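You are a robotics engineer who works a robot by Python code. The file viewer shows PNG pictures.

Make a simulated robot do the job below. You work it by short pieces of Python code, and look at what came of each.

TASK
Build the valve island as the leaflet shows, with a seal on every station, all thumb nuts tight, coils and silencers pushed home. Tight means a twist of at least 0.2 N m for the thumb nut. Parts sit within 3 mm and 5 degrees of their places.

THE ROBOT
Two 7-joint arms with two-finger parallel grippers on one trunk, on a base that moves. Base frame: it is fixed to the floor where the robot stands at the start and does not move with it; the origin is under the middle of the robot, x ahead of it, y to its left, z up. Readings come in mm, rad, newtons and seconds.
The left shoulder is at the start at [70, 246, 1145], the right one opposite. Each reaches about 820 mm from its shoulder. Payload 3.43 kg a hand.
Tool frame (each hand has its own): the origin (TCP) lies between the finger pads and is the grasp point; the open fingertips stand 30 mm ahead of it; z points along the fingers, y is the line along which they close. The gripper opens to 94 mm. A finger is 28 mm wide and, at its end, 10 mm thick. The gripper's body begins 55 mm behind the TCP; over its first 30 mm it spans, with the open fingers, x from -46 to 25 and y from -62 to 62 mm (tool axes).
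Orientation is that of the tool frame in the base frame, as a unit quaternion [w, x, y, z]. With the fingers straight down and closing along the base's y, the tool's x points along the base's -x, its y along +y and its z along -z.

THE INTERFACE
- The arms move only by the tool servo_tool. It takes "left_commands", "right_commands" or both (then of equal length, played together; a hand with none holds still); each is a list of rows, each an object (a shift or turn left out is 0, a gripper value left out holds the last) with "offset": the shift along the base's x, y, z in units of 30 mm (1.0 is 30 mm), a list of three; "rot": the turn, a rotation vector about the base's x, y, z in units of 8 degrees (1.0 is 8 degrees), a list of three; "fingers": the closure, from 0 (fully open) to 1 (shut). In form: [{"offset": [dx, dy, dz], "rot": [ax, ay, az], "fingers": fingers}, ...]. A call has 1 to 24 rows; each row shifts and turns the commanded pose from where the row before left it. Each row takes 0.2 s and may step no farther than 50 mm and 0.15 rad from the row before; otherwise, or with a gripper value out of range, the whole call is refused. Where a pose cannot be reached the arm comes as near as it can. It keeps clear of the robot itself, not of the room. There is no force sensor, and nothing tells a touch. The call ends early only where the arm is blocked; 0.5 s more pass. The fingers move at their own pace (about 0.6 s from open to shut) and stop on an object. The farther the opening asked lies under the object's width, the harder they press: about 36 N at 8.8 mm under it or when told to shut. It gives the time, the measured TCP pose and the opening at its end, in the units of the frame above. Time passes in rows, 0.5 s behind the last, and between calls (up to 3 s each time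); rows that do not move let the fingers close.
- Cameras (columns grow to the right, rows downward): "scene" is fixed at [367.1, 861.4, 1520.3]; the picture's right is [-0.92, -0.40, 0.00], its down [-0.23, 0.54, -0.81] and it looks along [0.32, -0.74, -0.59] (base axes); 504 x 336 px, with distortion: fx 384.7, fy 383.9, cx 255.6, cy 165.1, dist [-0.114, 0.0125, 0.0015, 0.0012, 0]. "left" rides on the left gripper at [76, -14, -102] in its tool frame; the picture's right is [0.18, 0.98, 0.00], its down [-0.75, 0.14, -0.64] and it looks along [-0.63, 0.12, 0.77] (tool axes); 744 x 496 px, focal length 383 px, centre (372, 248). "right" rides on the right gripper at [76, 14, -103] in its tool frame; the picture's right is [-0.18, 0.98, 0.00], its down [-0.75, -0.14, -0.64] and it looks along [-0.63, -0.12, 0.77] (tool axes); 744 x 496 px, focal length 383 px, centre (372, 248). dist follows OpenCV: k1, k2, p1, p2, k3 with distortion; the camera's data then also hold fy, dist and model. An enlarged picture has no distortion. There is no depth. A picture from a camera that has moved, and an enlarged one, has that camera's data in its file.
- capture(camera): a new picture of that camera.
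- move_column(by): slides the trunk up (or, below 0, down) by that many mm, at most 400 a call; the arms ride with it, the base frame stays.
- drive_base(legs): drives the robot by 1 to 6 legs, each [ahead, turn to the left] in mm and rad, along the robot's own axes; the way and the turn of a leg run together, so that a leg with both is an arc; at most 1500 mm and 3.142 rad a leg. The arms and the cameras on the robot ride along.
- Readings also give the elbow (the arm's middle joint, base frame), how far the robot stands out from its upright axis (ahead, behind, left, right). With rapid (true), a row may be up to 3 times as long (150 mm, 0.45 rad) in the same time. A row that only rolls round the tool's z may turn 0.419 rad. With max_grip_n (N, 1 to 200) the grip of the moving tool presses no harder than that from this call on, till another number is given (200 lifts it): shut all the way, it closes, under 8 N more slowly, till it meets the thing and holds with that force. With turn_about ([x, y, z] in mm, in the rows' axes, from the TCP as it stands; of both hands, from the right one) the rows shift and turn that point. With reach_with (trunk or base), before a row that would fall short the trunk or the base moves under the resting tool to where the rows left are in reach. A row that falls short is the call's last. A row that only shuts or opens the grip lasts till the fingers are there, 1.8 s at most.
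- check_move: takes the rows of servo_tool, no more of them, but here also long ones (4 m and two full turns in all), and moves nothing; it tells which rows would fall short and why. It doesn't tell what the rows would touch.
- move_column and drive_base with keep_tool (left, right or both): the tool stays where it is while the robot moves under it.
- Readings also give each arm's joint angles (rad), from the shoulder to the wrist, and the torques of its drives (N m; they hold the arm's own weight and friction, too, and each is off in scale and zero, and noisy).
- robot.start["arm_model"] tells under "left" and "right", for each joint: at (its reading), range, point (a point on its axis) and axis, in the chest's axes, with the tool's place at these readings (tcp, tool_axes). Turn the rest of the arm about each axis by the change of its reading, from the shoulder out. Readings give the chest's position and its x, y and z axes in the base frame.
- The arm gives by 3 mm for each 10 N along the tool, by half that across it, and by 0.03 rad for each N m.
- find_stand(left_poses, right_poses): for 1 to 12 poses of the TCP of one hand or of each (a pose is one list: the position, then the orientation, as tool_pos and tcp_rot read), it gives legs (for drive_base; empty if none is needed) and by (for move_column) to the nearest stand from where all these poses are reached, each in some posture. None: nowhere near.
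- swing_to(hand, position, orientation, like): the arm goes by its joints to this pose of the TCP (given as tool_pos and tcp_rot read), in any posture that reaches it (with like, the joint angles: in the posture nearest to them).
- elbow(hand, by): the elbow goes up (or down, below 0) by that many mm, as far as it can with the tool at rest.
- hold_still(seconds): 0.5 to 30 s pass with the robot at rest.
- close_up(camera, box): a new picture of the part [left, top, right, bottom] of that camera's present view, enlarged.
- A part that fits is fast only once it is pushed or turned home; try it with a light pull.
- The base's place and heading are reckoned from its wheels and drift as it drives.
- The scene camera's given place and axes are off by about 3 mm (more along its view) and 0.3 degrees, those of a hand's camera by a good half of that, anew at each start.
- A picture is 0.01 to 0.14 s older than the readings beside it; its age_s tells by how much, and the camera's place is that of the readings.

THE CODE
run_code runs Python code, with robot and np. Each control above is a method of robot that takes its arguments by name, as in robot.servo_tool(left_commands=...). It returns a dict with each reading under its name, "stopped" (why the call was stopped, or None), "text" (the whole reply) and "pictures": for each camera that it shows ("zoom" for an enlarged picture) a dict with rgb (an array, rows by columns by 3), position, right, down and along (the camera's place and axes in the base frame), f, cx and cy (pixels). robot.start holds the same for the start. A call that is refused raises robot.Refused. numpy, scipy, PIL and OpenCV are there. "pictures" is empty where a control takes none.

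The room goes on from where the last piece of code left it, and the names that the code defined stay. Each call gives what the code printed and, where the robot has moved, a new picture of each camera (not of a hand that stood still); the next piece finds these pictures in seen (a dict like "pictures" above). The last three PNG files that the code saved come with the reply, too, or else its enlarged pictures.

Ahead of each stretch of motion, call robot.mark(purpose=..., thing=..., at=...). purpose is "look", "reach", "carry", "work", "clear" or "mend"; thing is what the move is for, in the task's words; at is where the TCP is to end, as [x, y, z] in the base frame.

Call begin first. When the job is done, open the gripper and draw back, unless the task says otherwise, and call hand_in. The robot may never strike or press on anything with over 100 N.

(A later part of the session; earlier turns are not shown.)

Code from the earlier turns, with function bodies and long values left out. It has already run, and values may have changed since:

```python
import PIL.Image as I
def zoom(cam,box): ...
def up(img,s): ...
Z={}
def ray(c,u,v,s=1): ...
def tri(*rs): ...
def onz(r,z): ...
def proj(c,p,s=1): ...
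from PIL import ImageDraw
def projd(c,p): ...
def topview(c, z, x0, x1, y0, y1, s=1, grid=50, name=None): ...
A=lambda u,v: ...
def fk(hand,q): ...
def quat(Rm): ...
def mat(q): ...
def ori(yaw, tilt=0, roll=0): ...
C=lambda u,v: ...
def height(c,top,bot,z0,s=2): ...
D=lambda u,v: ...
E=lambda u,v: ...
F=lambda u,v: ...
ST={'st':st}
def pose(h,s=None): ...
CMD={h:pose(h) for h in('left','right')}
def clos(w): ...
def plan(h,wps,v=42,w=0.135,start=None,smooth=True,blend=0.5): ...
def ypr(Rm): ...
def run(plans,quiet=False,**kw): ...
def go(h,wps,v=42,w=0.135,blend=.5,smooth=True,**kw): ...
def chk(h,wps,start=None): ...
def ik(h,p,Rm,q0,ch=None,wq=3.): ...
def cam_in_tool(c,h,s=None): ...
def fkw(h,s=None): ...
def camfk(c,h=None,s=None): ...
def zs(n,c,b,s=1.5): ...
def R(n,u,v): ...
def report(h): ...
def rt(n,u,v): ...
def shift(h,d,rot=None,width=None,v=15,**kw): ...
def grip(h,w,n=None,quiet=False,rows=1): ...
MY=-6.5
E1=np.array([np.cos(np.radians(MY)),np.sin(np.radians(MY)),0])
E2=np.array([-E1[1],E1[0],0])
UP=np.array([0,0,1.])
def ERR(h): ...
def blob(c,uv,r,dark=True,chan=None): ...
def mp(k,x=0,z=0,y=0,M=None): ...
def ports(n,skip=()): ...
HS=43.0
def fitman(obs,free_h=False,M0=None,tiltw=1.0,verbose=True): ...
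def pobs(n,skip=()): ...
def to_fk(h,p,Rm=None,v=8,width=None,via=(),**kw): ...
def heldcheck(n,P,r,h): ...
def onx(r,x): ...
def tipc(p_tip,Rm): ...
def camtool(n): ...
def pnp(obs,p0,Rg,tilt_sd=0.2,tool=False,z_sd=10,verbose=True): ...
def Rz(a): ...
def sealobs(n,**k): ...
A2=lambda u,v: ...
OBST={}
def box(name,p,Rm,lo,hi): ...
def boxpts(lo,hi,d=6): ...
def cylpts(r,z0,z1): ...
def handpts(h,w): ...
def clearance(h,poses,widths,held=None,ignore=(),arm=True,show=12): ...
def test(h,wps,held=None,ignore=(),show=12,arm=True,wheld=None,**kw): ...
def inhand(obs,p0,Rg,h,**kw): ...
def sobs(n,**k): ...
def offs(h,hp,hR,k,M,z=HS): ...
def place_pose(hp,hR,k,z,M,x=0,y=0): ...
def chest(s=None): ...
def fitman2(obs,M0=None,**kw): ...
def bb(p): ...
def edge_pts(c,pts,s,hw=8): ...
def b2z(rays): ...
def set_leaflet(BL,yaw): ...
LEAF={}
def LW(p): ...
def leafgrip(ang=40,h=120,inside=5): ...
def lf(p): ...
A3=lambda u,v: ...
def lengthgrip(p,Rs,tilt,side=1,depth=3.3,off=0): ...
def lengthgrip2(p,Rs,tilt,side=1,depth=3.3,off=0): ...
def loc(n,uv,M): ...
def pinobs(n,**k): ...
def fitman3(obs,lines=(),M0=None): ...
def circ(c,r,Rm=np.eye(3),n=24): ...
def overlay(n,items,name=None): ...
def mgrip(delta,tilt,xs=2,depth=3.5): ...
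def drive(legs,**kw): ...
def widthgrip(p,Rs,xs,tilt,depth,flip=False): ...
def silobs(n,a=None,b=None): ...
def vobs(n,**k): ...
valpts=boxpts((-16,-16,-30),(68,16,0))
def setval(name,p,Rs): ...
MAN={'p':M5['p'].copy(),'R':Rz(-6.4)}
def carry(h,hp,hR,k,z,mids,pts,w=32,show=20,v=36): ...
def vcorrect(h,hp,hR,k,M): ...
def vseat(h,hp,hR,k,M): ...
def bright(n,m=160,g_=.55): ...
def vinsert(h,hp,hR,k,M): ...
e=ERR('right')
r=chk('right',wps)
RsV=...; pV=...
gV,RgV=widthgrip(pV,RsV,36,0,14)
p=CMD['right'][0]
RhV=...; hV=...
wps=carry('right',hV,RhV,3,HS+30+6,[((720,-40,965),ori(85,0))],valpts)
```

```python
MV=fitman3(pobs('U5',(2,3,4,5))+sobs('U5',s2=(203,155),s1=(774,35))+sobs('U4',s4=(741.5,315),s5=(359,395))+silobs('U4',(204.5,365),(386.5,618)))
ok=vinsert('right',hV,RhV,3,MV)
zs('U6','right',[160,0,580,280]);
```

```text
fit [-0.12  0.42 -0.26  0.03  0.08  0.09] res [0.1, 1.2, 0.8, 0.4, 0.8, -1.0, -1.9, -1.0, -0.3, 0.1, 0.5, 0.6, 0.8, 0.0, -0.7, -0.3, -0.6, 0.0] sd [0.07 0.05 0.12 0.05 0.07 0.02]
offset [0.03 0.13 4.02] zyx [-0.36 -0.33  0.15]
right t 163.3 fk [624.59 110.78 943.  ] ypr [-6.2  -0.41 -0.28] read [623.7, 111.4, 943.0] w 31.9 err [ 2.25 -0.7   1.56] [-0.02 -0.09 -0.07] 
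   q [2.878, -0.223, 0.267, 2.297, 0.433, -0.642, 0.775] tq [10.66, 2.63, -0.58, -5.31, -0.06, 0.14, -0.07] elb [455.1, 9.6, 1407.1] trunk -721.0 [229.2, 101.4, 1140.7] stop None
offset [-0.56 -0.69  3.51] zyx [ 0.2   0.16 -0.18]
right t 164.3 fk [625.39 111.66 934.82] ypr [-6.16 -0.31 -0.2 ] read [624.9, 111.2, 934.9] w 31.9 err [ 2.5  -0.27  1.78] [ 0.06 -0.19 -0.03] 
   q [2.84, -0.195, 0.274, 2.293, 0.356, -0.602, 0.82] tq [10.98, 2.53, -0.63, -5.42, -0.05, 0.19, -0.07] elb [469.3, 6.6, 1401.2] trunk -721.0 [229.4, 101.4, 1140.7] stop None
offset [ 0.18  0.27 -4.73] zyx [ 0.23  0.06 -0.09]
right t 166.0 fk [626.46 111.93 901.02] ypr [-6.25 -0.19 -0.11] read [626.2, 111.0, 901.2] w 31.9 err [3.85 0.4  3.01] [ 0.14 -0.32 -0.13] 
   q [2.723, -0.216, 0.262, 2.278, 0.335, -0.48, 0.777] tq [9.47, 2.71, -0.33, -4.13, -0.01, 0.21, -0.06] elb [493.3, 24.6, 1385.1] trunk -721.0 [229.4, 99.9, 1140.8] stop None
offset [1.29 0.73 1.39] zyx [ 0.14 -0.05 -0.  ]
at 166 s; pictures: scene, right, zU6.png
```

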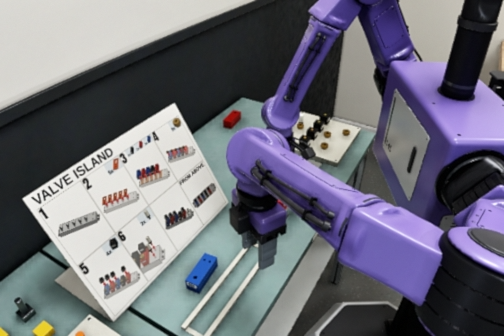

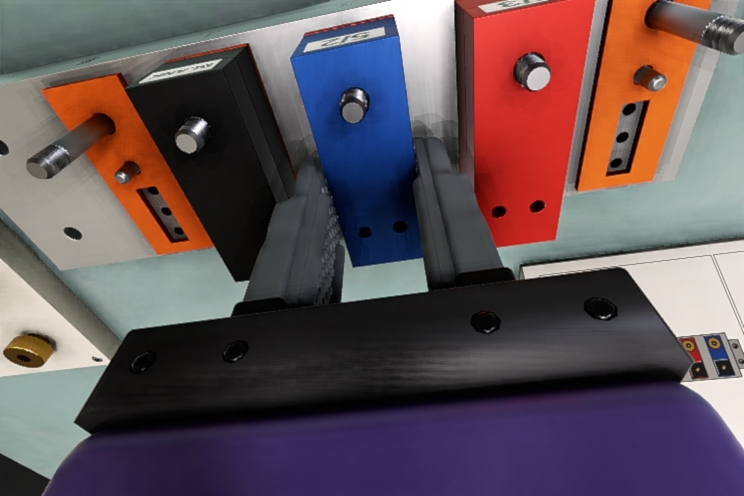

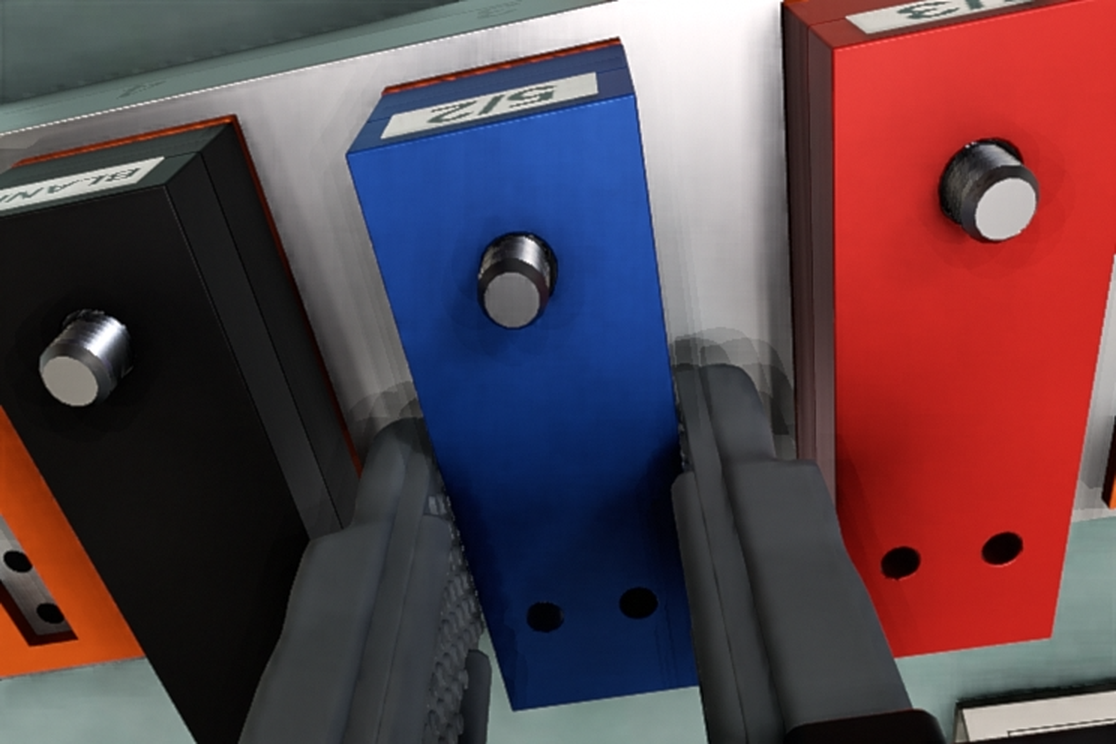

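```python
robot.mark(purpose='clear',thing='blue valve on station 3',at=[626,111,945])
grip('right',41)
setval('v3',mp(3,0,33),MAN['R'])
pV,RsV=np.array([924,-245,850.]),Rz(91);setval('red1',pV,RsV)
gV,RgV=widthgrip(pV,RsV,42,-10,17);e=ERR('right');p,Rm=CMD['right']
robot.mark(purpose='reach',thing='red valve for station 5',at=[float(x) for x in gV])
wps=[(p+[0,0,42],None,None,25),((790,-60,965),ori(45,-5),48),(gV-e+UP*55+[-10,10,0],ori(88,-10),48),(gV-e+UP*32,RgV,48,15)]
test('right',wps+[(gV-e,RgV)],show=20);r=chk('right',wps)
if r['text'].startswith('every'):
    go('right',wps);zs('W1','right',[240,0,500,260])
```

```text
right t 166.5 fk [625.7  111.51 898.8 ] ypr [-6.18 -0.23 -0.17] read [625.7, 111.0, 899.2] w 40.7 err [ 3.09 -0.02  0.79] [ 0.08 -0.28 -0.05] 
   q [2.717, -0.218, 0.262, 2.279, 0.335, -0.473, 0.773] tq [11.57, 2.63, -0.44, -4.53, -0.01, 0.05, -0.01] elb [494.9, 24.3, 1385.7] trunk -721.0 [229.3, 101.0, 1140.7] stop None
clear: [('v3', 'fing', 3.7, 0), ('v2', 'fing', 3.7, 0), ('v4', 'fing', 5.1, 0), ('red1', 'fing', 8.0, 17), ('table', 'fing', 16.0, 17)] of 18 q_end [ 2.19  0.72  0.02  1.25 -0.46 -1.08 -1.  ]
every row is in reach
right t 170.6 fk [ 923.42 -196.83  895.9 ] ypr [90.84 -9.87 -0.08] read [923.2, -197.7, 896.4] w 48.0 err [ 3.34  0.95 -0.29] [ 0.13 -0.07 -0.14] 
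   q [2.281, 0.723, -0.003, 1.278, -0.45, -1.15, -0.981] tq [16.42, -7.57, 3.87, -6.47, -0.12, 0.02, -0.06] elb [636.7, -196.6, 1260.9] trunk -721.0 [229.6, 100.2, 1139.6] stop None
at 171 s; pictures: scene, right, zW1.png
```

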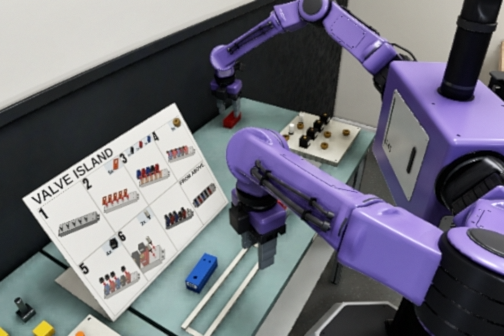

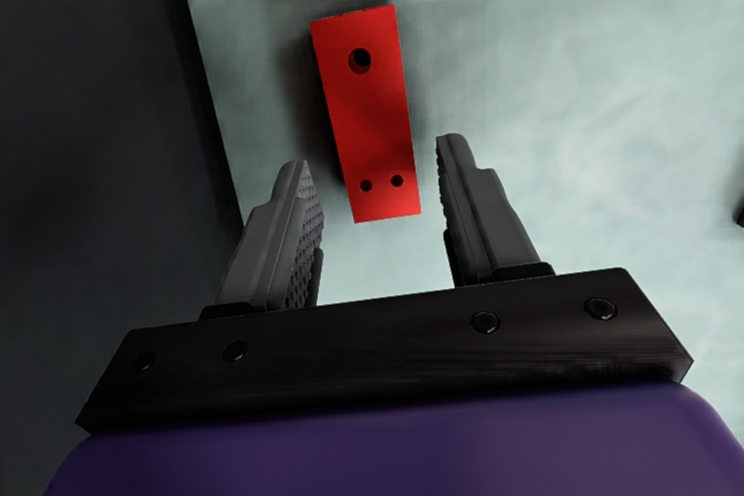

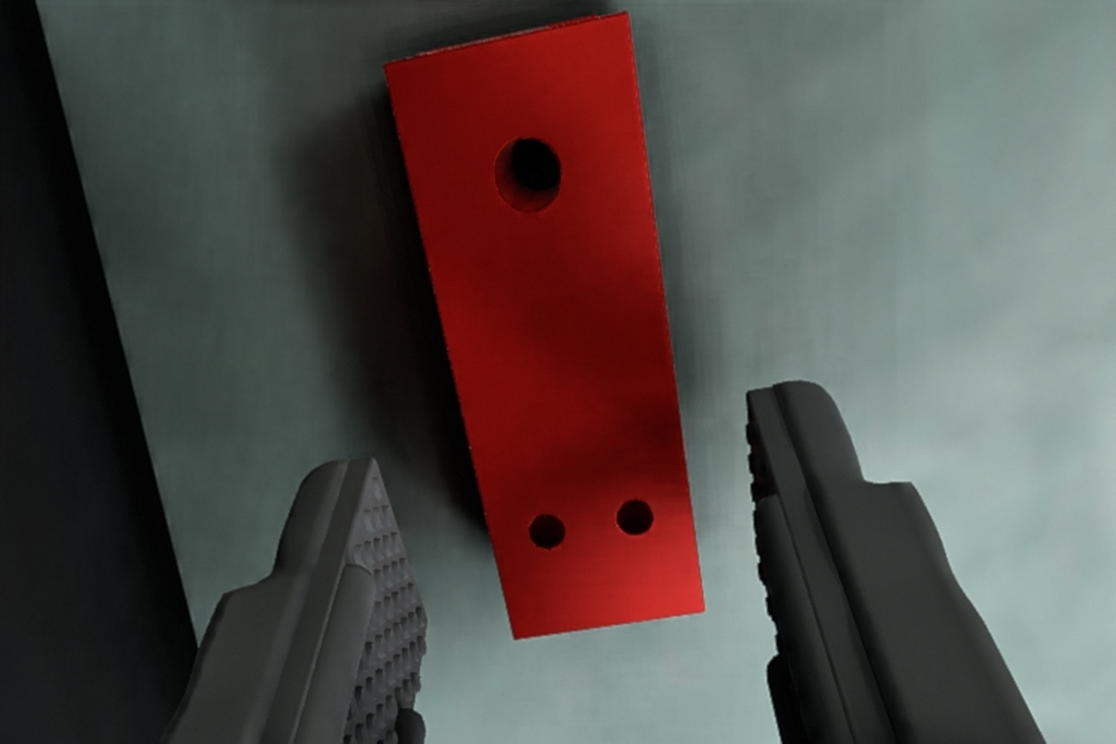

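```python
pV,RsV=pnp(vobs('W1',big=(528,175),hr=(547,531.5),hl=(634.5,517),nr=(384,66),nl=(628,12),fr=(513,639),fl=(705,611)),pV,RsV)
gV,RgV=widthgrip(pV,RsV,40,-10,18)
to_fk('right',gV,RgV,v=12)
grip('right',0,200)
del OBST['red1']
robot.mark(purpose='carry',thing='red valve to station 5',at=[622,6,902])
p=CMD['right'][0]
go('right',[(p+[0,0,12],None,None,8),(p+[-40,25,70],None,None,30)])
zs('W2','right',[240,0,500,280]);
```

```text
pnp p [ 923.48 -243.9   848.54] zyx [90.71 -0.03  0.02] d [ 1.11  0.5  -1.46  0.02 -0.03 -0.29] res [0.4, 1.0, -0.5, -1.0, -0.1, -0.6, -0.7, -0.9, 0.2, 0.5, 0.6, 0.7, 0.1, 0.2]
right t 171.9 fk [ 923.08 -200.07  863.31] ypr [90.77 -9.91 -0.12] read [922.8, -200.0, 862.9] w 48.0 err [ 3.5  -0.43  0.48] [ 0.22 -0.19 -0.06] 
   q [2.192, 0.744, 0.035, 1.251, -0.489, -1.093, -0.988] tq [17.25, -6.99, 3.89, -6.01, -0.18, -0.03, -0.01] elb [646.0, -197.0, 1238.6] trunk -721.0 [229.9, 100.2, 1139.2] stop None
right t 172.8 fk [ 922.67 -200.35  863.36] ypr [90.86 -9.99  0.02] read [922.7, -200.5, 863.8] w 32.0 err [ 3.09 -0.7   0.53] [ 0.14 -0.06  0.  ] 
   q [2.192, 0.744, 0.035, 1.251, -0.489, -1.096, -0.988] tq [16.66, -7.2, 3.56, -6.12, -0.16, 0.09, -0.03] elb [643.7, -198.8, 1239.0] trunk -721.0 [229.7, 100.2, 1139.2] stop None
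right t 174.3 fk [ 882.73 -175.37  934.57] ypr [90.84 -9.88 -0.19] read [881.6, -175.1, 934.8] w 32.0 err [ 3.14 -0.73  1.74] [ 0.25 -0.26  0.02] 
   q [2.529, 0.684, -0.106, 1.536, -0.496, -1.143, -0.873] tq [15.16, -9.37, 4.6, -6.93, -0.18, -0.06, -0.07] elb [606.2, -205.6, 1306.2] trunk -721.0 [229.8, 100.2, 1139.2] stop None
at 174 s; pictures: scene, right, zW2.png
```

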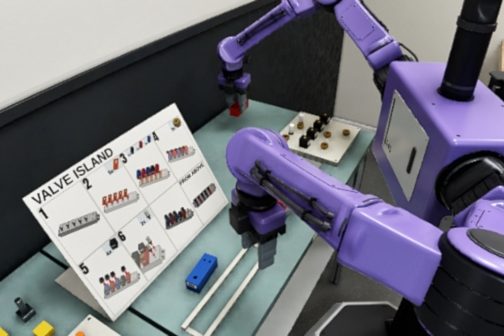

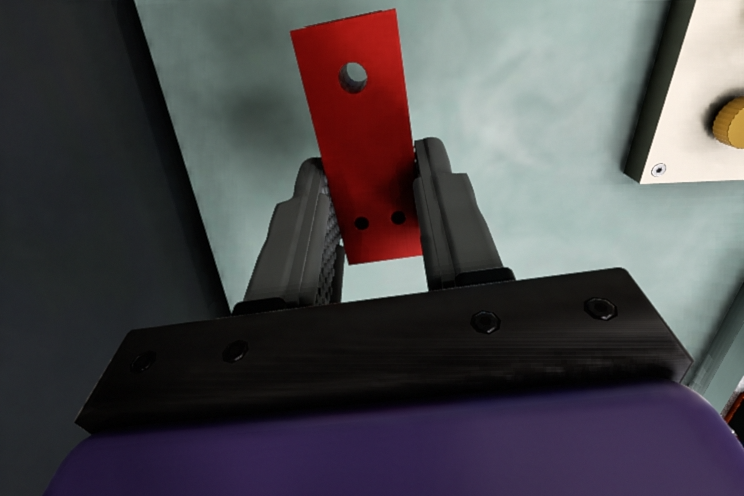

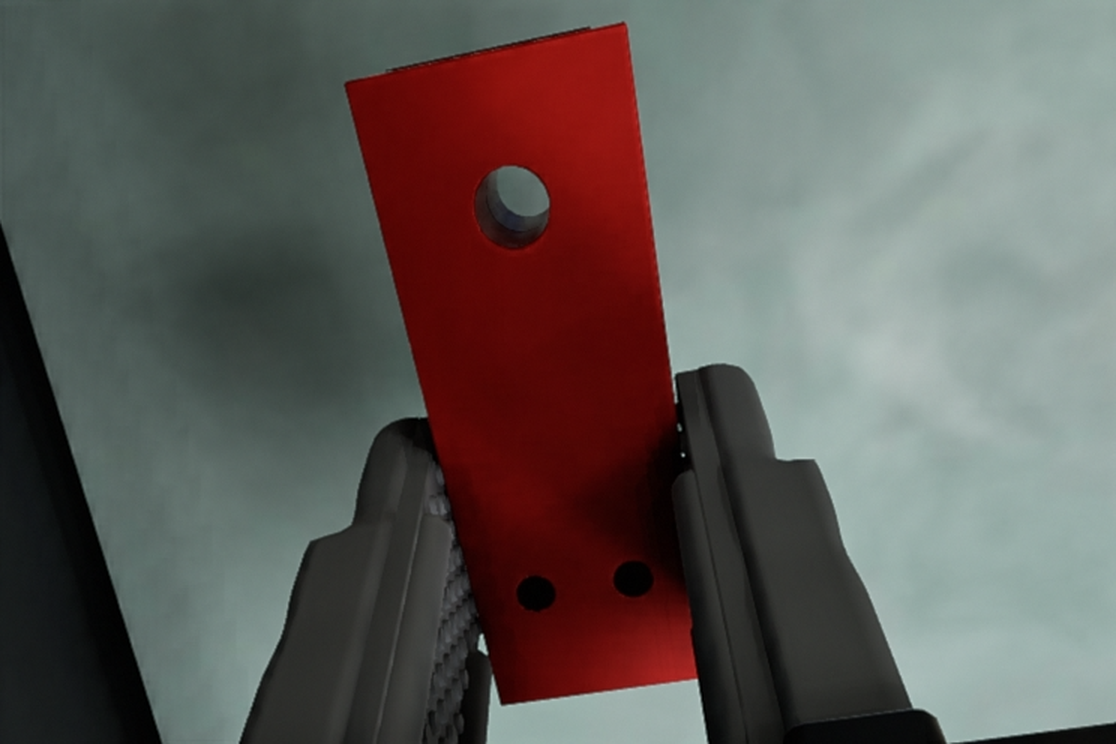

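```python
hV,RhV=pnp(vobs('W2',big=(513,207),hr=(536,593.5),hl=(633,579),nr=(344,85),nl=(626,22),fr=(500,705)),RgV.T@(pV-gV),RgV.T@RsV,tool=True,tilt_sd=0.3)
wps=carry('right',hV,RhV,5,HS+30+6,[((730,-60,960),ori(35,-10))],valpts)
go('right',wps,v=36)
zs('W3','right',[160,0,580,280]);zs('W4','right',[0,100,300,330]);
```

```text
pnp p [41.72  0.07 21.54] zyx [-179.94   10.07 -179.88] d [ 0.38  0.07  0.02  0.09 -0.04 -0.06] res [-0.7, 1.6, -0.2, -0.8, 0.0, -0.9, -0.0, -1.6, 0.2, 0.6, 0.8, 1.0]
[621.82   6.46 944.41] [ -6.36 -10.07  -0.11]
clear: [('stud5', 'held', 5.1, 14)] of 15 q_end [ 2.9   0.03 -0.04  2.42  0.29 -0.75  0.59]
every row is in reach
right t 177.8 fk [621.65   7.55 944.32] ypr [-6.5  -9.92 -0.08] read [621.7, 7.5, 944.8] w 32.0 err [2.97 0.36 1.64] [ 0.01 -0.15 -0.15] 
   q [2.897, 0.042, -0.038, 2.416, 0.271, -0.738, 0.606] tq [10.87, -1.59, 0.39, -4.85, 0.04, -0.01, -0.01] elb [490.0, -70.4, 1414.8] trunk -721.0 [229.4, 100.6, 1140.9] stop None
at 178 s; pictures: scene, right, zW3.png, zW4.png
```

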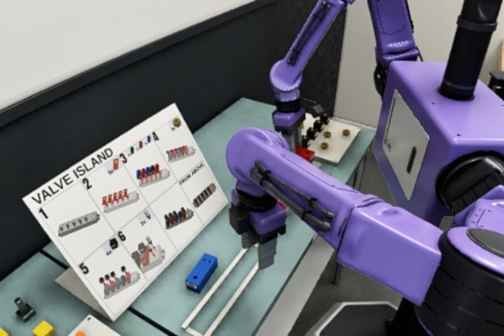

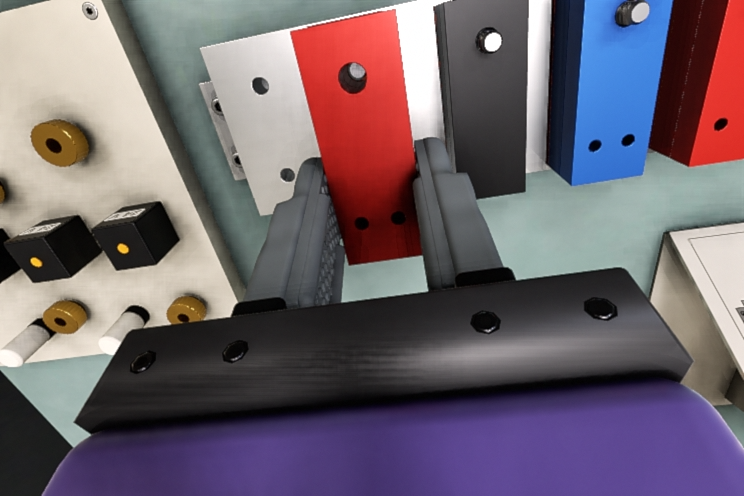

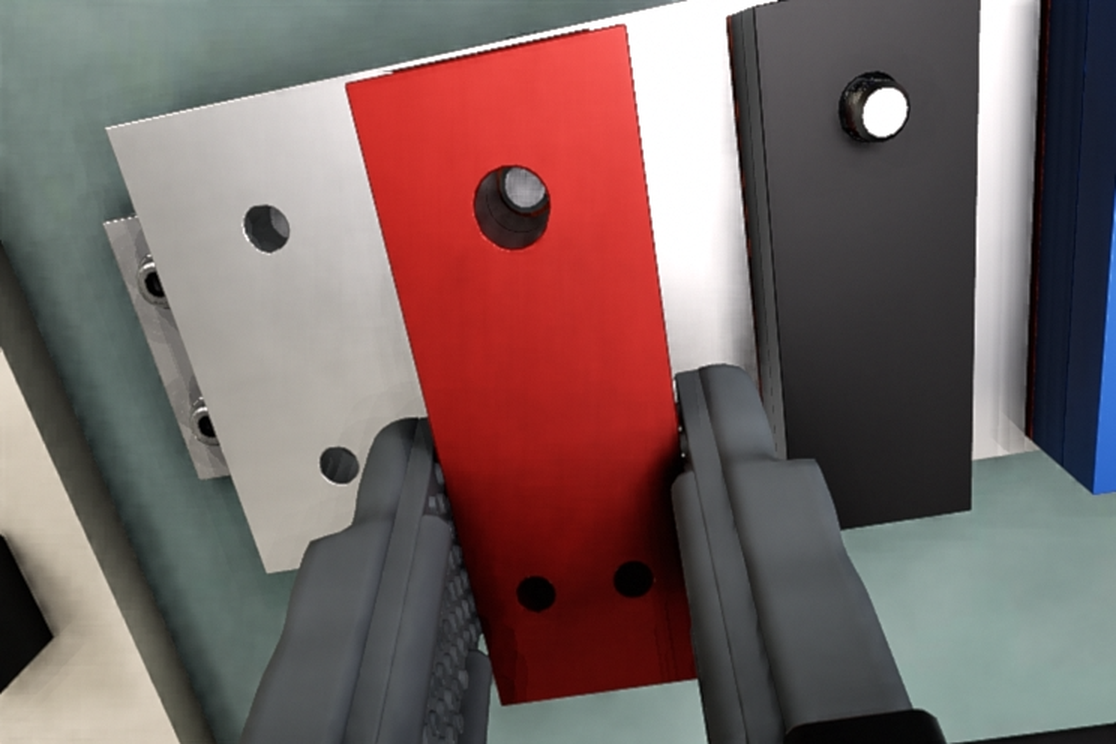

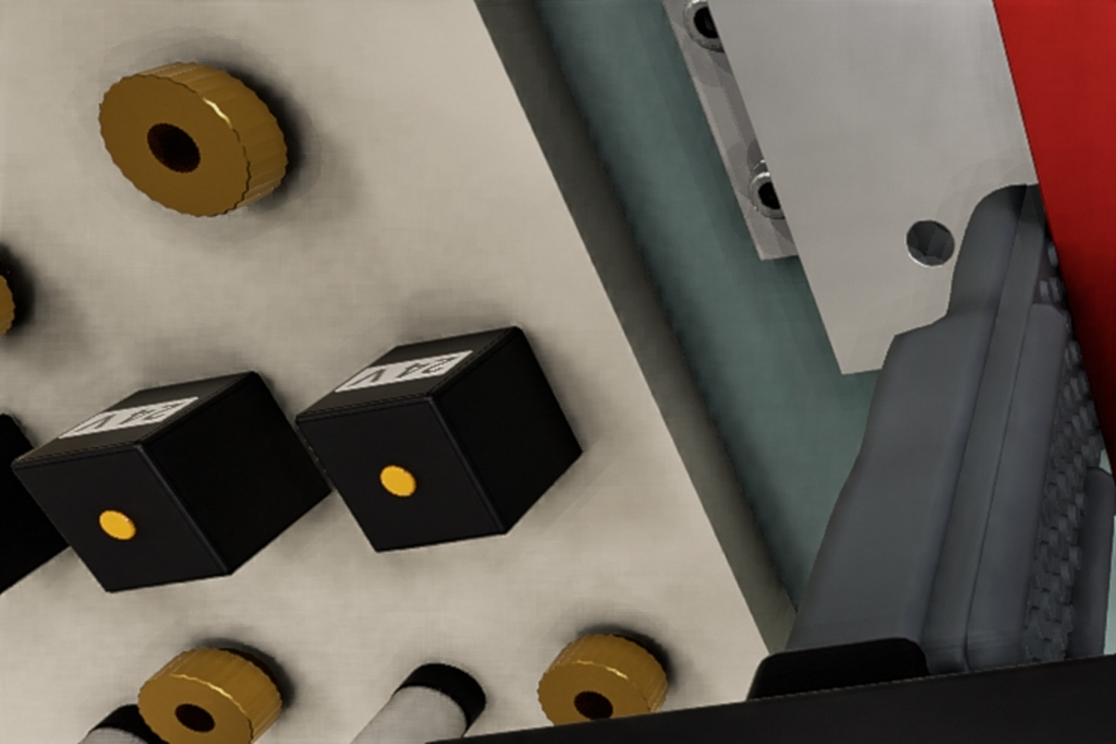

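```python
MV=fitman3(sobs('W3',s5=(525,188.5),s4=(884.5,112))+silobs('W3',(267,228.5),(340,465.5))+[('W3',(1,-20,0,-285.3),np.array((106,128))/1.5),('W3',(1,72,0,-285.3),np.array((267,573))/1.5)])
ok=vinsert('right',hV,RhV,5,MV)
zs('W5','right',[160,0,580,280]);
```

```text
fit [-0.54  0.4   1.38  0.07  0.44  0.16] res [0.3, -5.1, -0.3, 0.8, -2.0, 1.2, -0.6, 0.0, 0.6, -1.8, 6.9, 0.8] sd [0.37 0.07 0.62 0.12 0.18 0.09]
offset [-0.84  0.88  4.49] zyx [-0.31 -0.59  0.  ]
right t 178.6 fk [623.64   7.47 939.9 ] ypr [ -6.48 -10.35  -0.3 ] read [623.8, 7.3, 939.1] w 32.0 err [4.09 1.03 1.18] [-0.22 -0.29 -0.39] 
   q [2.873, 0.044, -0.04, 2.403, 0.269, -0.735, 0.602] tq [10.59, -1.09, 0.44, -5.03, 0.01, 0.02, -0.07] elb [493.9, -66.4, 1412.7] trunk -721.0 [230.4, 100.0, 1140.7] stop None
offset [1.09 0.92 0.42] zyx [-0.24 -0.16 -0.21]
off
at 179 s; pictures: scene, right, zW5.png
```

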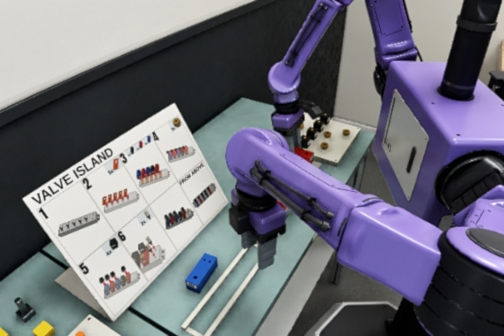

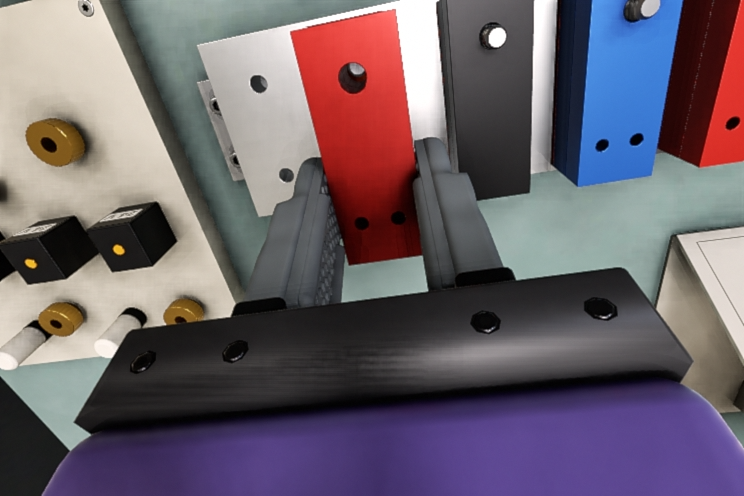

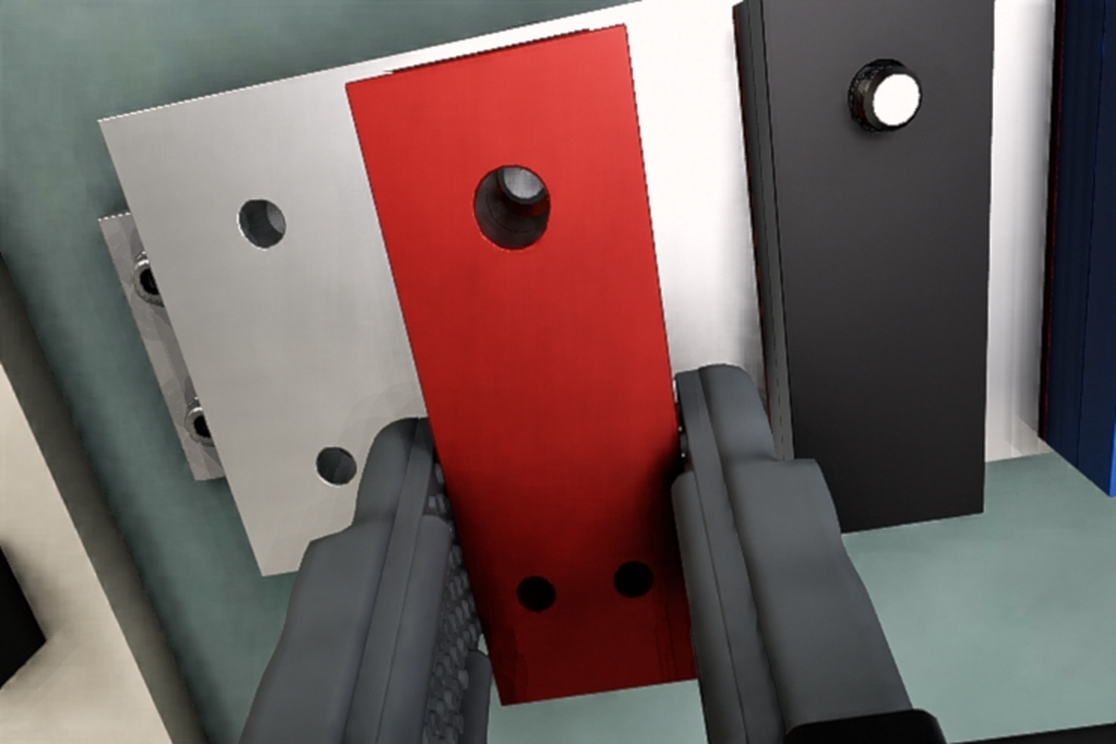

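```python
zs('W6','right',[460,0,700,160]);zs('W7','right',[320,45,400,115]);
```

```text
at 179 s; pictures: zW6.png, zW7.png
```

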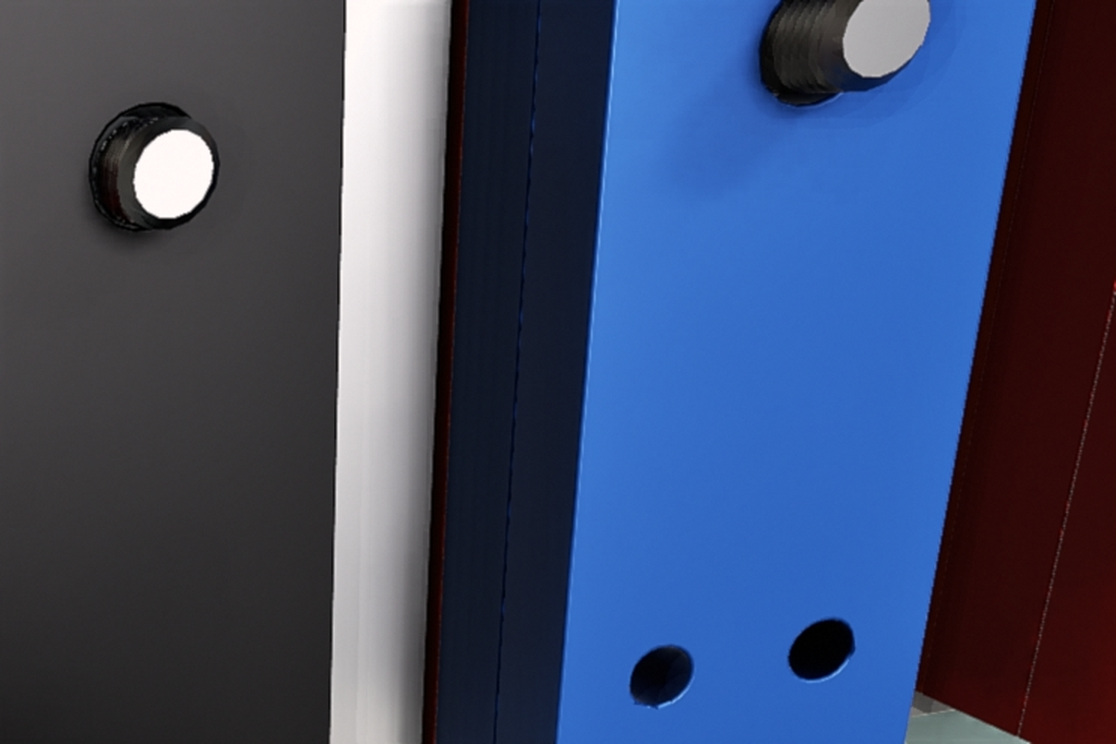

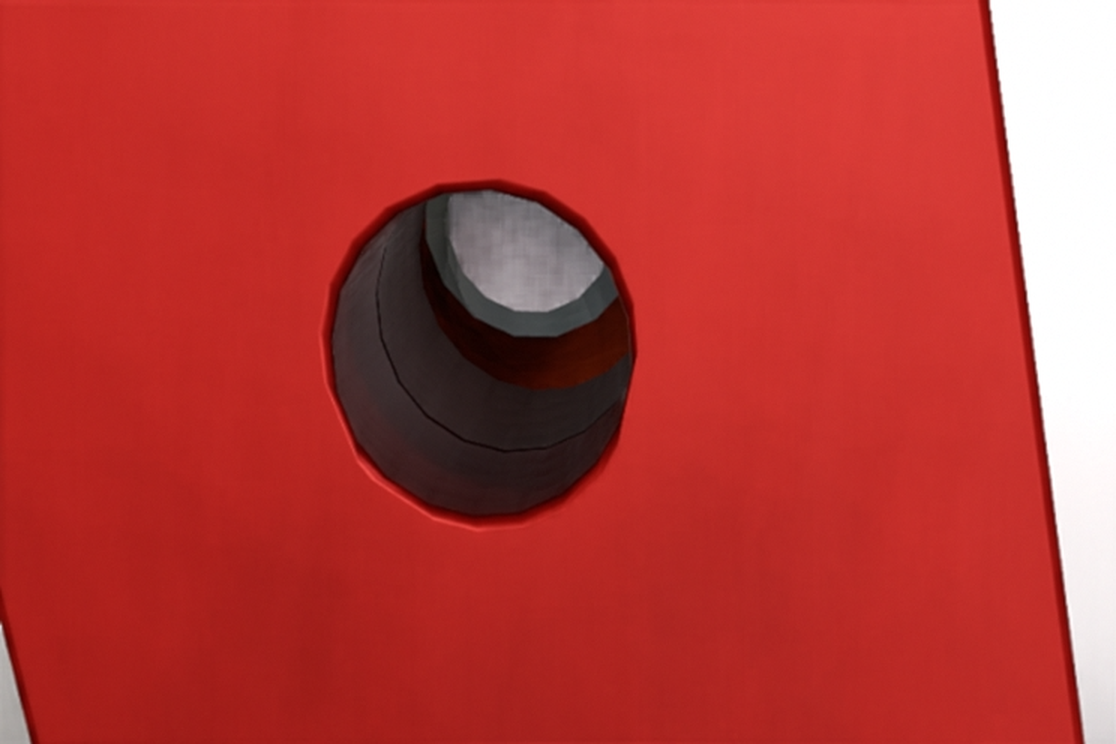

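```python
MV=fitman3(sobs('W7',s5=(531,223))+sobs('W6',s4=(173,174.5),s3=(886,31))+silobs('W5',(262,223.5),(336.5,466.5)),M0=MV)
offs('right',hV,RhV,5,MV,HS+30)
tgt,Rt=place_pose(hV,RhV,5,HS+30+.3,MV);t2,_=place_pose(hV,RhV,5,HS+30-5,MV);z0=ERR('right')[2]
to_fk('right',t2,None,v=2.5,via=[(tgt,None,None,1.5)]);offs('right',hV,RhV,5,MV,HS+30)
if ERR('right')[2]-z0<2: vseat('right',hV,RhV,5,MV)
zs('W8','right',[160,0,580,280]);
```

```text
fit [ 0.46  0.52  0.37  0.07 -0.23 -0.07] res [0.4, 0.1, 0.0, 0.7, -0.0, -0.5, -0.2, 0.3, -0.3, -0.8] sd [0.21 0.04 0.28 0.07 0.14 0.04]
offset [1.22 0.48 0.38] zyx [-0.17  0.06 -0.31]
right t 179.8 fk [621.83   6.49 934.88] ypr [ -6.38 -10.34  -0.36] read [621.9, 5.3, 934.5] w 32.0 err [3.57 0.3  1.49] [-0.28 -0.29 -0.29] 
   q [2.859, 0.045, -0.04, 2.409, 0.262, -0.712, 0.593] tq [10.36, -0.79, 0.54, -4.85, -0.03, 0.02, -0.06] elb [499.7, -64.0, 1410.0] trunk -721.0 [230.2, 100.0, 1140.7] stop None
offset [-0.45 -0.81 -4.65] zyx [-0.07  0.05 -0.37]
right t 181.5 fk [622.84   7.39 899.99] ypr [ -6.43 -10.38  -0.34] read [622.0, 8.2, 899.4] w 32.0 err [4.19 0.39 1.71] [-0.26 -0.25 -0.34] 
   q [2.724, 0.056, -0.035, 2.388, 0.232, -0.579, 0.545] tq [12.12, -1.11, 0.59, -4.0, 0.0, 0.11, -0.05] elb [533.1, -52.9, 1394.2] trunk -721.0 [230.1, 100.0, 1140.7] stop None
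offset [0.58 0.17 0.49] zyx [-0.12  0.09 -0.34]
at 181 s; pictures: scene, right, zW8.png
```

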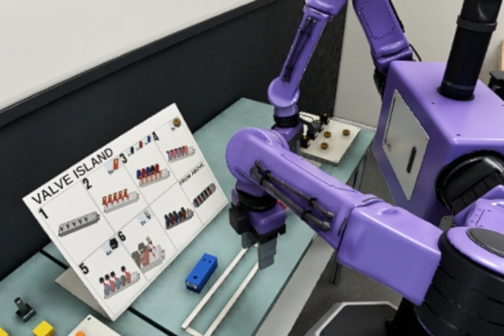

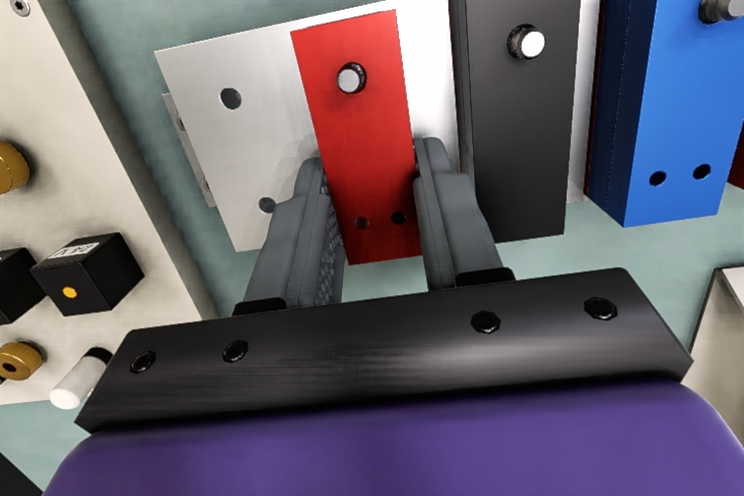

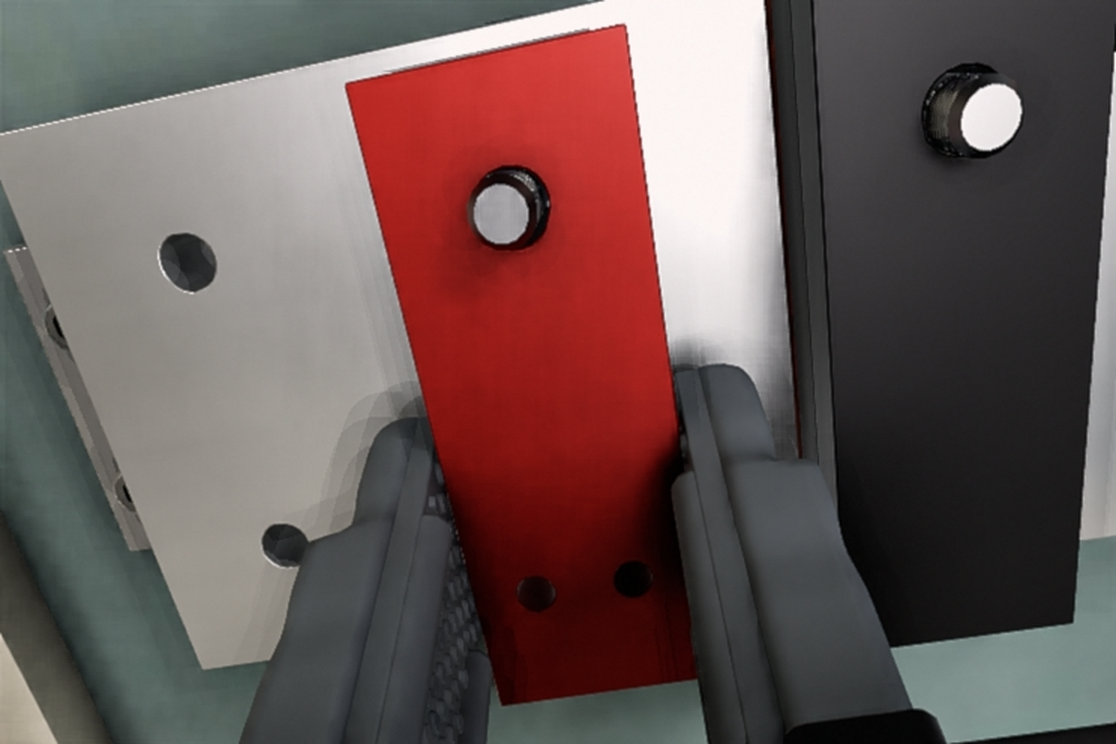

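```python
robot.mark(purpose='clear',thing='red valve on station 5',at=[622,7,945])
grip('right',41)
setval('v5',mp(5,0,33),MAN['R'])
Z['P3r']=dict(seen['right'],hand='right',st=Z['W8']['st'],s=1)
gL,RgL=leafgrip();e=ERR('right');p,Rm=CMD['right'];pre=gL-LEAF['R'][:,1]*55;print(gL)
robot.mark(purpose='reach',thing='leaflet, to put it back',at=[float(x) for x in gL])
wps=[(p+[0,0,45],None,None,25),((740,30,960),ori(25,15,20),38),(pre-e+[0,-15,3],RgL,36),(pre-e,RgL,36,15)]
test('right',wps+[(gL-e,RgL)],show=25)
rows,path=plan('right',wps+[(gL-e,RgL),(gL-e+17*E1-140*E2,RgL)]);q=ST['st']['right_joint angles']
for p_,R_ in path:
    q,er,J=ik('right',p_+e,R_,q);print(np.round(q,2),round(er,1),J[3])
chk('right',wps+[(gL-e,RgL),(gL-e+17*E1-140*E2,RgL)]);
```

```text
right t 182.0 fk [622.99   7.46 900.06] ypr [ -6.46 -10.33  -0.32] read [622.1, 8.3, 899.4] w 40.9 err [4.33 0.46 1.78] [-0.24 -0.3  -0.37] 
   q [2.724, 0.056, -0.035, 2.388, 0.232, -0.578, 0.545] tq [11.07, -1.3, 0.52, -3.82, 0.01, -0.01, -0.04] elb [531.8, -52.6, 1393.0] trunk -721.0 [230.0, 100.0, 1140.8] stop None
[807.22 171.49 940.  ]
clear: [('v5', 'fing', 3.4, 0), ('v4', 'fing', 3.4, 0), ('leaf', 'fing', 15.8, 16), ('leaf', 'body', 19.0, 17), ('leaf', 'bar', 20.1, 17)] of 18 q_end [ 2.    0.83  0.69  1.58  0.24 -0.89 -0.88]
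[ 2.77  0.06 -0.04  2.39  0.24 -0.63  0.56] 0.0 [ 521.34  -59.93 1399.58]
[ 2.86  0.05 -0.04  2.4   0.26 -0.73  0.59] 0.0 [ 498.98  -67.79 1410.47]
[ 2.89  0.09 -0.05  2.39  0.23 -0.72  0.53] 0.0 [ 495.1   -82.42 1413.12]
[ 2.9   0.16 -0.07  2.36  0.17 -0.66  0.41] 0.0 [ 502.3  -102.28 1410.63]
[ 2.9   0.24 -0.09  2.33  0.11 -0.61  0.3 ] 0.0 [ 510.7  -123.66 1405.76]
[ 2.89  0.33 -0.1   2.3   0.04 -0.56  0.19] 0.0 [ 520.38 -147.42 1397.67]
[ 2.88  0.43 -0.11  2.25 -0.02 -0.53  0.07] 0.0 [ 530.72 -172.52 1385.88]
[ 2.87  0.54 -0.1   2.2  -0.07 -0.52 -0.04] 0.0 [ 541.23 -197.58 1370.21]
[ 2.83  0.67 -0.07  2.15 -0.1  -0.54 -0.15] 0.0 [ 554.81 -222.83 1347.4 ]
[ 2.77  0.79 -0.01  2.09 -0.12 -0.58 -0.25] 0.0 [ 568.71 -244.46 1319.86]
[ 2.69  0.9   0.07  2.03 -0.12 -0.64 -0.36] 0.0 [ 581.43 -260.14 1290.95]
[ 2.56  0.99  0.19  1.95 -0.09 -0.71 -0.48] 0.0 [ 593.9  -268.91 1262.22]
[ 2.4   1.03  0.34  1.86 -0.02 -0.8  -0.62] 0.0 [ 606.46 -269.17 1237.99]
[ 2.24  1.04  0.48  1.76  0.08 -0.9  -0.76] 0.0 [ 619.32 -262.08 1219.44]
[ 2.12  1.01  0.58  1.67  0.17 -0.97 -0.86] 0.0 [ 630.89 -250.57 1207.82]
[ 2.08  0.95  0.62  1.65  0.19 -0.94 -0.88] 0.0 [ 640.44 -234.68 1207.86]
[ 2.02  0.86  0.67  1.6   0.23 -0.9  -0.88] 0.0 [ 652.97 -209.24 1208.  ]
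[ 2.05  0.93  0.64  1.62  0.21 -0.94 -0.88] 0.0 [ 644.66 -227.19 1207.13]
[ 2.11  1.03  0.58  1.64  0.17 -1.02 -0.87] 0.0 [ 629.18 -254.77 1203.97]
[ 2.18  1.13  0.52  1.65  0.14 -1.1  -0.85] 0.0 [ 612.36 -279.31 1198.08]
[ 2.22  1.18  0.49  1.64  0.12 -1.15 -0.83] 0.0 [ 603.04 -291.18 1193.77]
every row is in reach
at 182 s; pictures: scene, right
```

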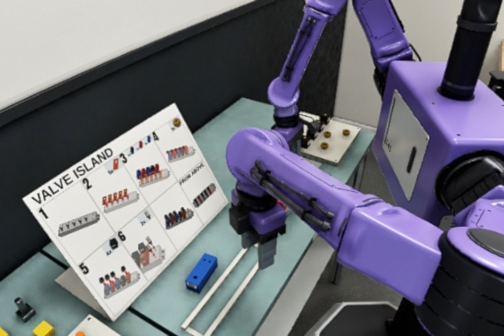

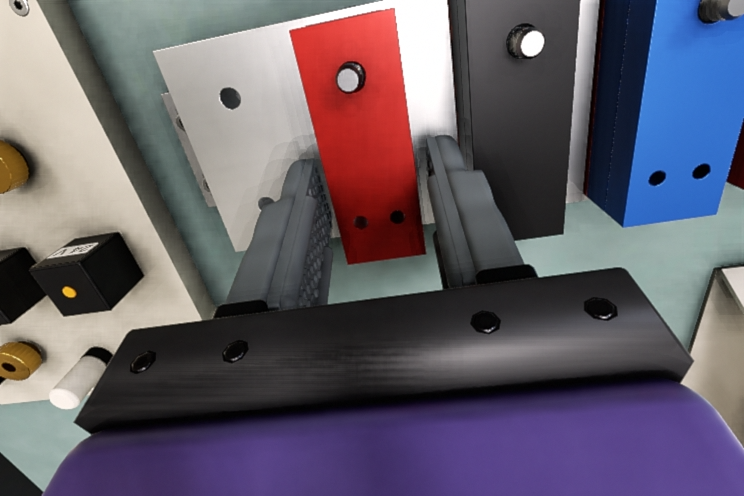

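```python
go('right',wps,v=36)
zs('L3','right',[130,0,630,330]);
c=camfk(Z['L3']);im=I.open('zL3.png');d=ImageDraw.Draw(im)
for dx in(-0.8,2.8):
    uv=proj(c,np.array([LW((h*.577+dx,-420,h)) for h in range(0,170,10)]),1.5)
    for u,v in uv:d.ellipse([u-2,v-2,u+2,v+2],fill=(255,0,0))
im.save('zL3.png')
```

```text
right t 185.8 fk [799.91 118.07 939.93] ypr [52.38 41.5  41.96] read [800.3, 118.0, 940.6] w 37.3 err [3.46 1.67 1.71] [-0.03  0.05 -0.09] 
   q [2.08, 0.993, 0.625, 1.667, 0.154, -0.946, -0.855] tq [16.03, -4.08, 8.14, -2.32, 0.47, 0.23, -0.03] elb [638.2, -245.1, 1205.0] trunk -721.0 [229.9, 100.2, 1140.7] stop None
at 186 s; pictures: scene, right, zL3.png
```

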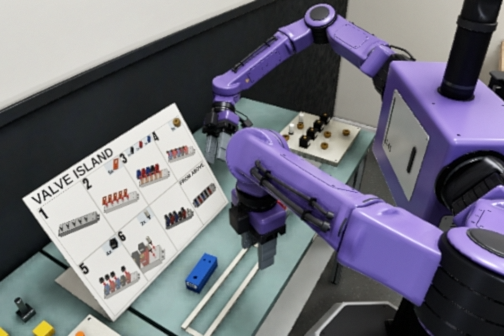

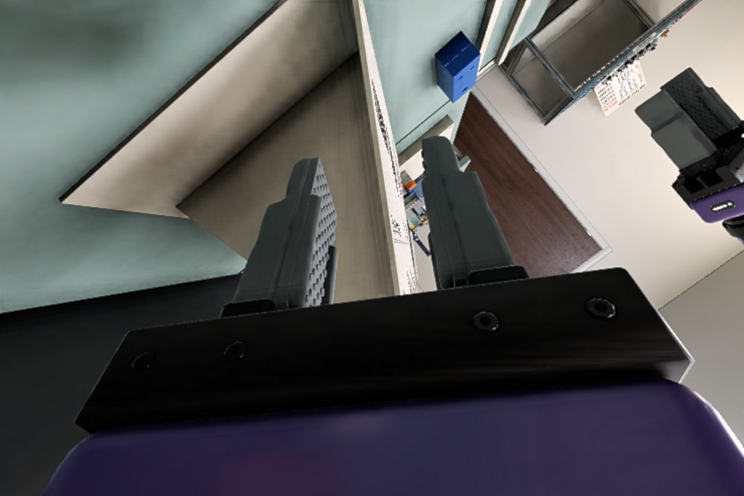

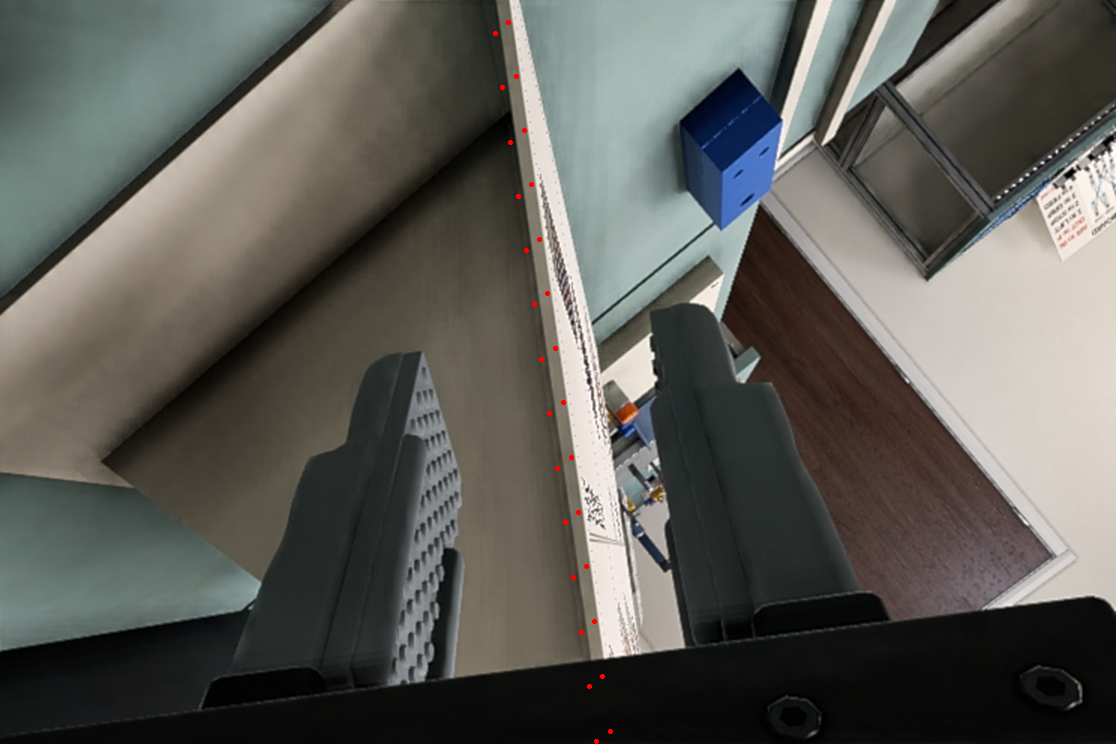

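```python
gL2=gL-0.8*LEAF['R'][:,0]
to_fk('right',gL2,RgL,v=14,width=22,via=[(gL2-LEAF['R'][:,1]*35,None,32,14)])
grip('right',0,200)
robot.mark(purpose='carry',thing='leaflet back to its place',at=[float(x) for x in gL2+17*E1-140*E2])
p,Rm=CMD['right']
go('right',[(p+17*E1-140*E2+UP*0.3,Rz(0.2)@Rm,None,20)])
robot.mark(purpose='clear',thing='leaflet',at=[800,-40,945])
grip('right',36)
set_leaflet(LEAF['p']+16*E1-140*E2,-6.5)
Z['all4']=zoom('scene',[60,60,400,336]);up(Z['all4']['rgb'],2).save('all4.png')
I.blend(up(Z['all4']['rgb'],2),up(Z['all']['rgb'],2),.5).save('t.png')
```

```text
right t 187.6 fk [806.76 169.18 939.44] ypr [52.51 41.45 41.87] read [805.8, 169.3, 938.9] w 22.0 err [ 3.8  -0.73  1.15] [-0.15  0.08 -0.11] 
   q [1.995, 0.848, 0.703, 1.587, 0.209, -0.888, -0.859] tq [16.78, -3.58, 8.12, -3.2, 0.57, 0.11, 0.02] elb [654.8, -205.1, 1206.0] trunk -721.0 [230.0, 99.9, 1140.7] stop None
right t 188.1 fk [806.67 169.48 940.34] ypr [52.47 41.46 41.91] read [805.6, 169.4, 939.2] w 7.1 err [ 3.71 -0.44  2.05] [-0.13  0.1  -0.13] 
   q [1.997, 0.848, 0.703, 1.588, 0.209, -0.888, -0.857] tq [17.23, -2.65, 7.69, -2.82, 0.35, 0.32, -0.01] elb [654.8, -205.1, 1206.0] trunk -721.0 [229.9, 99.9, 1140.7] stop None
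right t 190.3 fk [807.19  29.05 940.45] ypr [52.55 41.33 41.95] read [806.9, 28.0, 939.2] w 7.1 err [3.18 0.16 1.86] [-0.21  0.2  -0.22] 
   q [2.208, 1.196, 0.508, 1.648, 0.093, -1.162, -0.81] tq [13.73, -6.32, 7.93, -2.29, 0.47, 0.17, -0.03] elb [599.7, -294.5, 1189.7] trunk -721.0 [229.9, 99.9, 1140.8] stop None
right t 190.9 fk [807.84  28.31 940.08] ypr [52.13 41.56 42.5 ] read [807.2, 27.7, 938.8] w 35.7 err [ 3.83 -0.59  1.49] [ 0.23  0.39 -0.27] 
   q [2.201, 1.197, 0.511, 1.642, 0.105, -1.168, -0.817] tq [13.08, -6.33, 8.72, -2.08, 0.64, 0.26, -0.06] elb [603.1, -293.7, 1188.1] trunk -721.0 [230.1, 99.8, 1140.7] stop None
at 191 s; pictures: scene, right, all4.png, t.png
```

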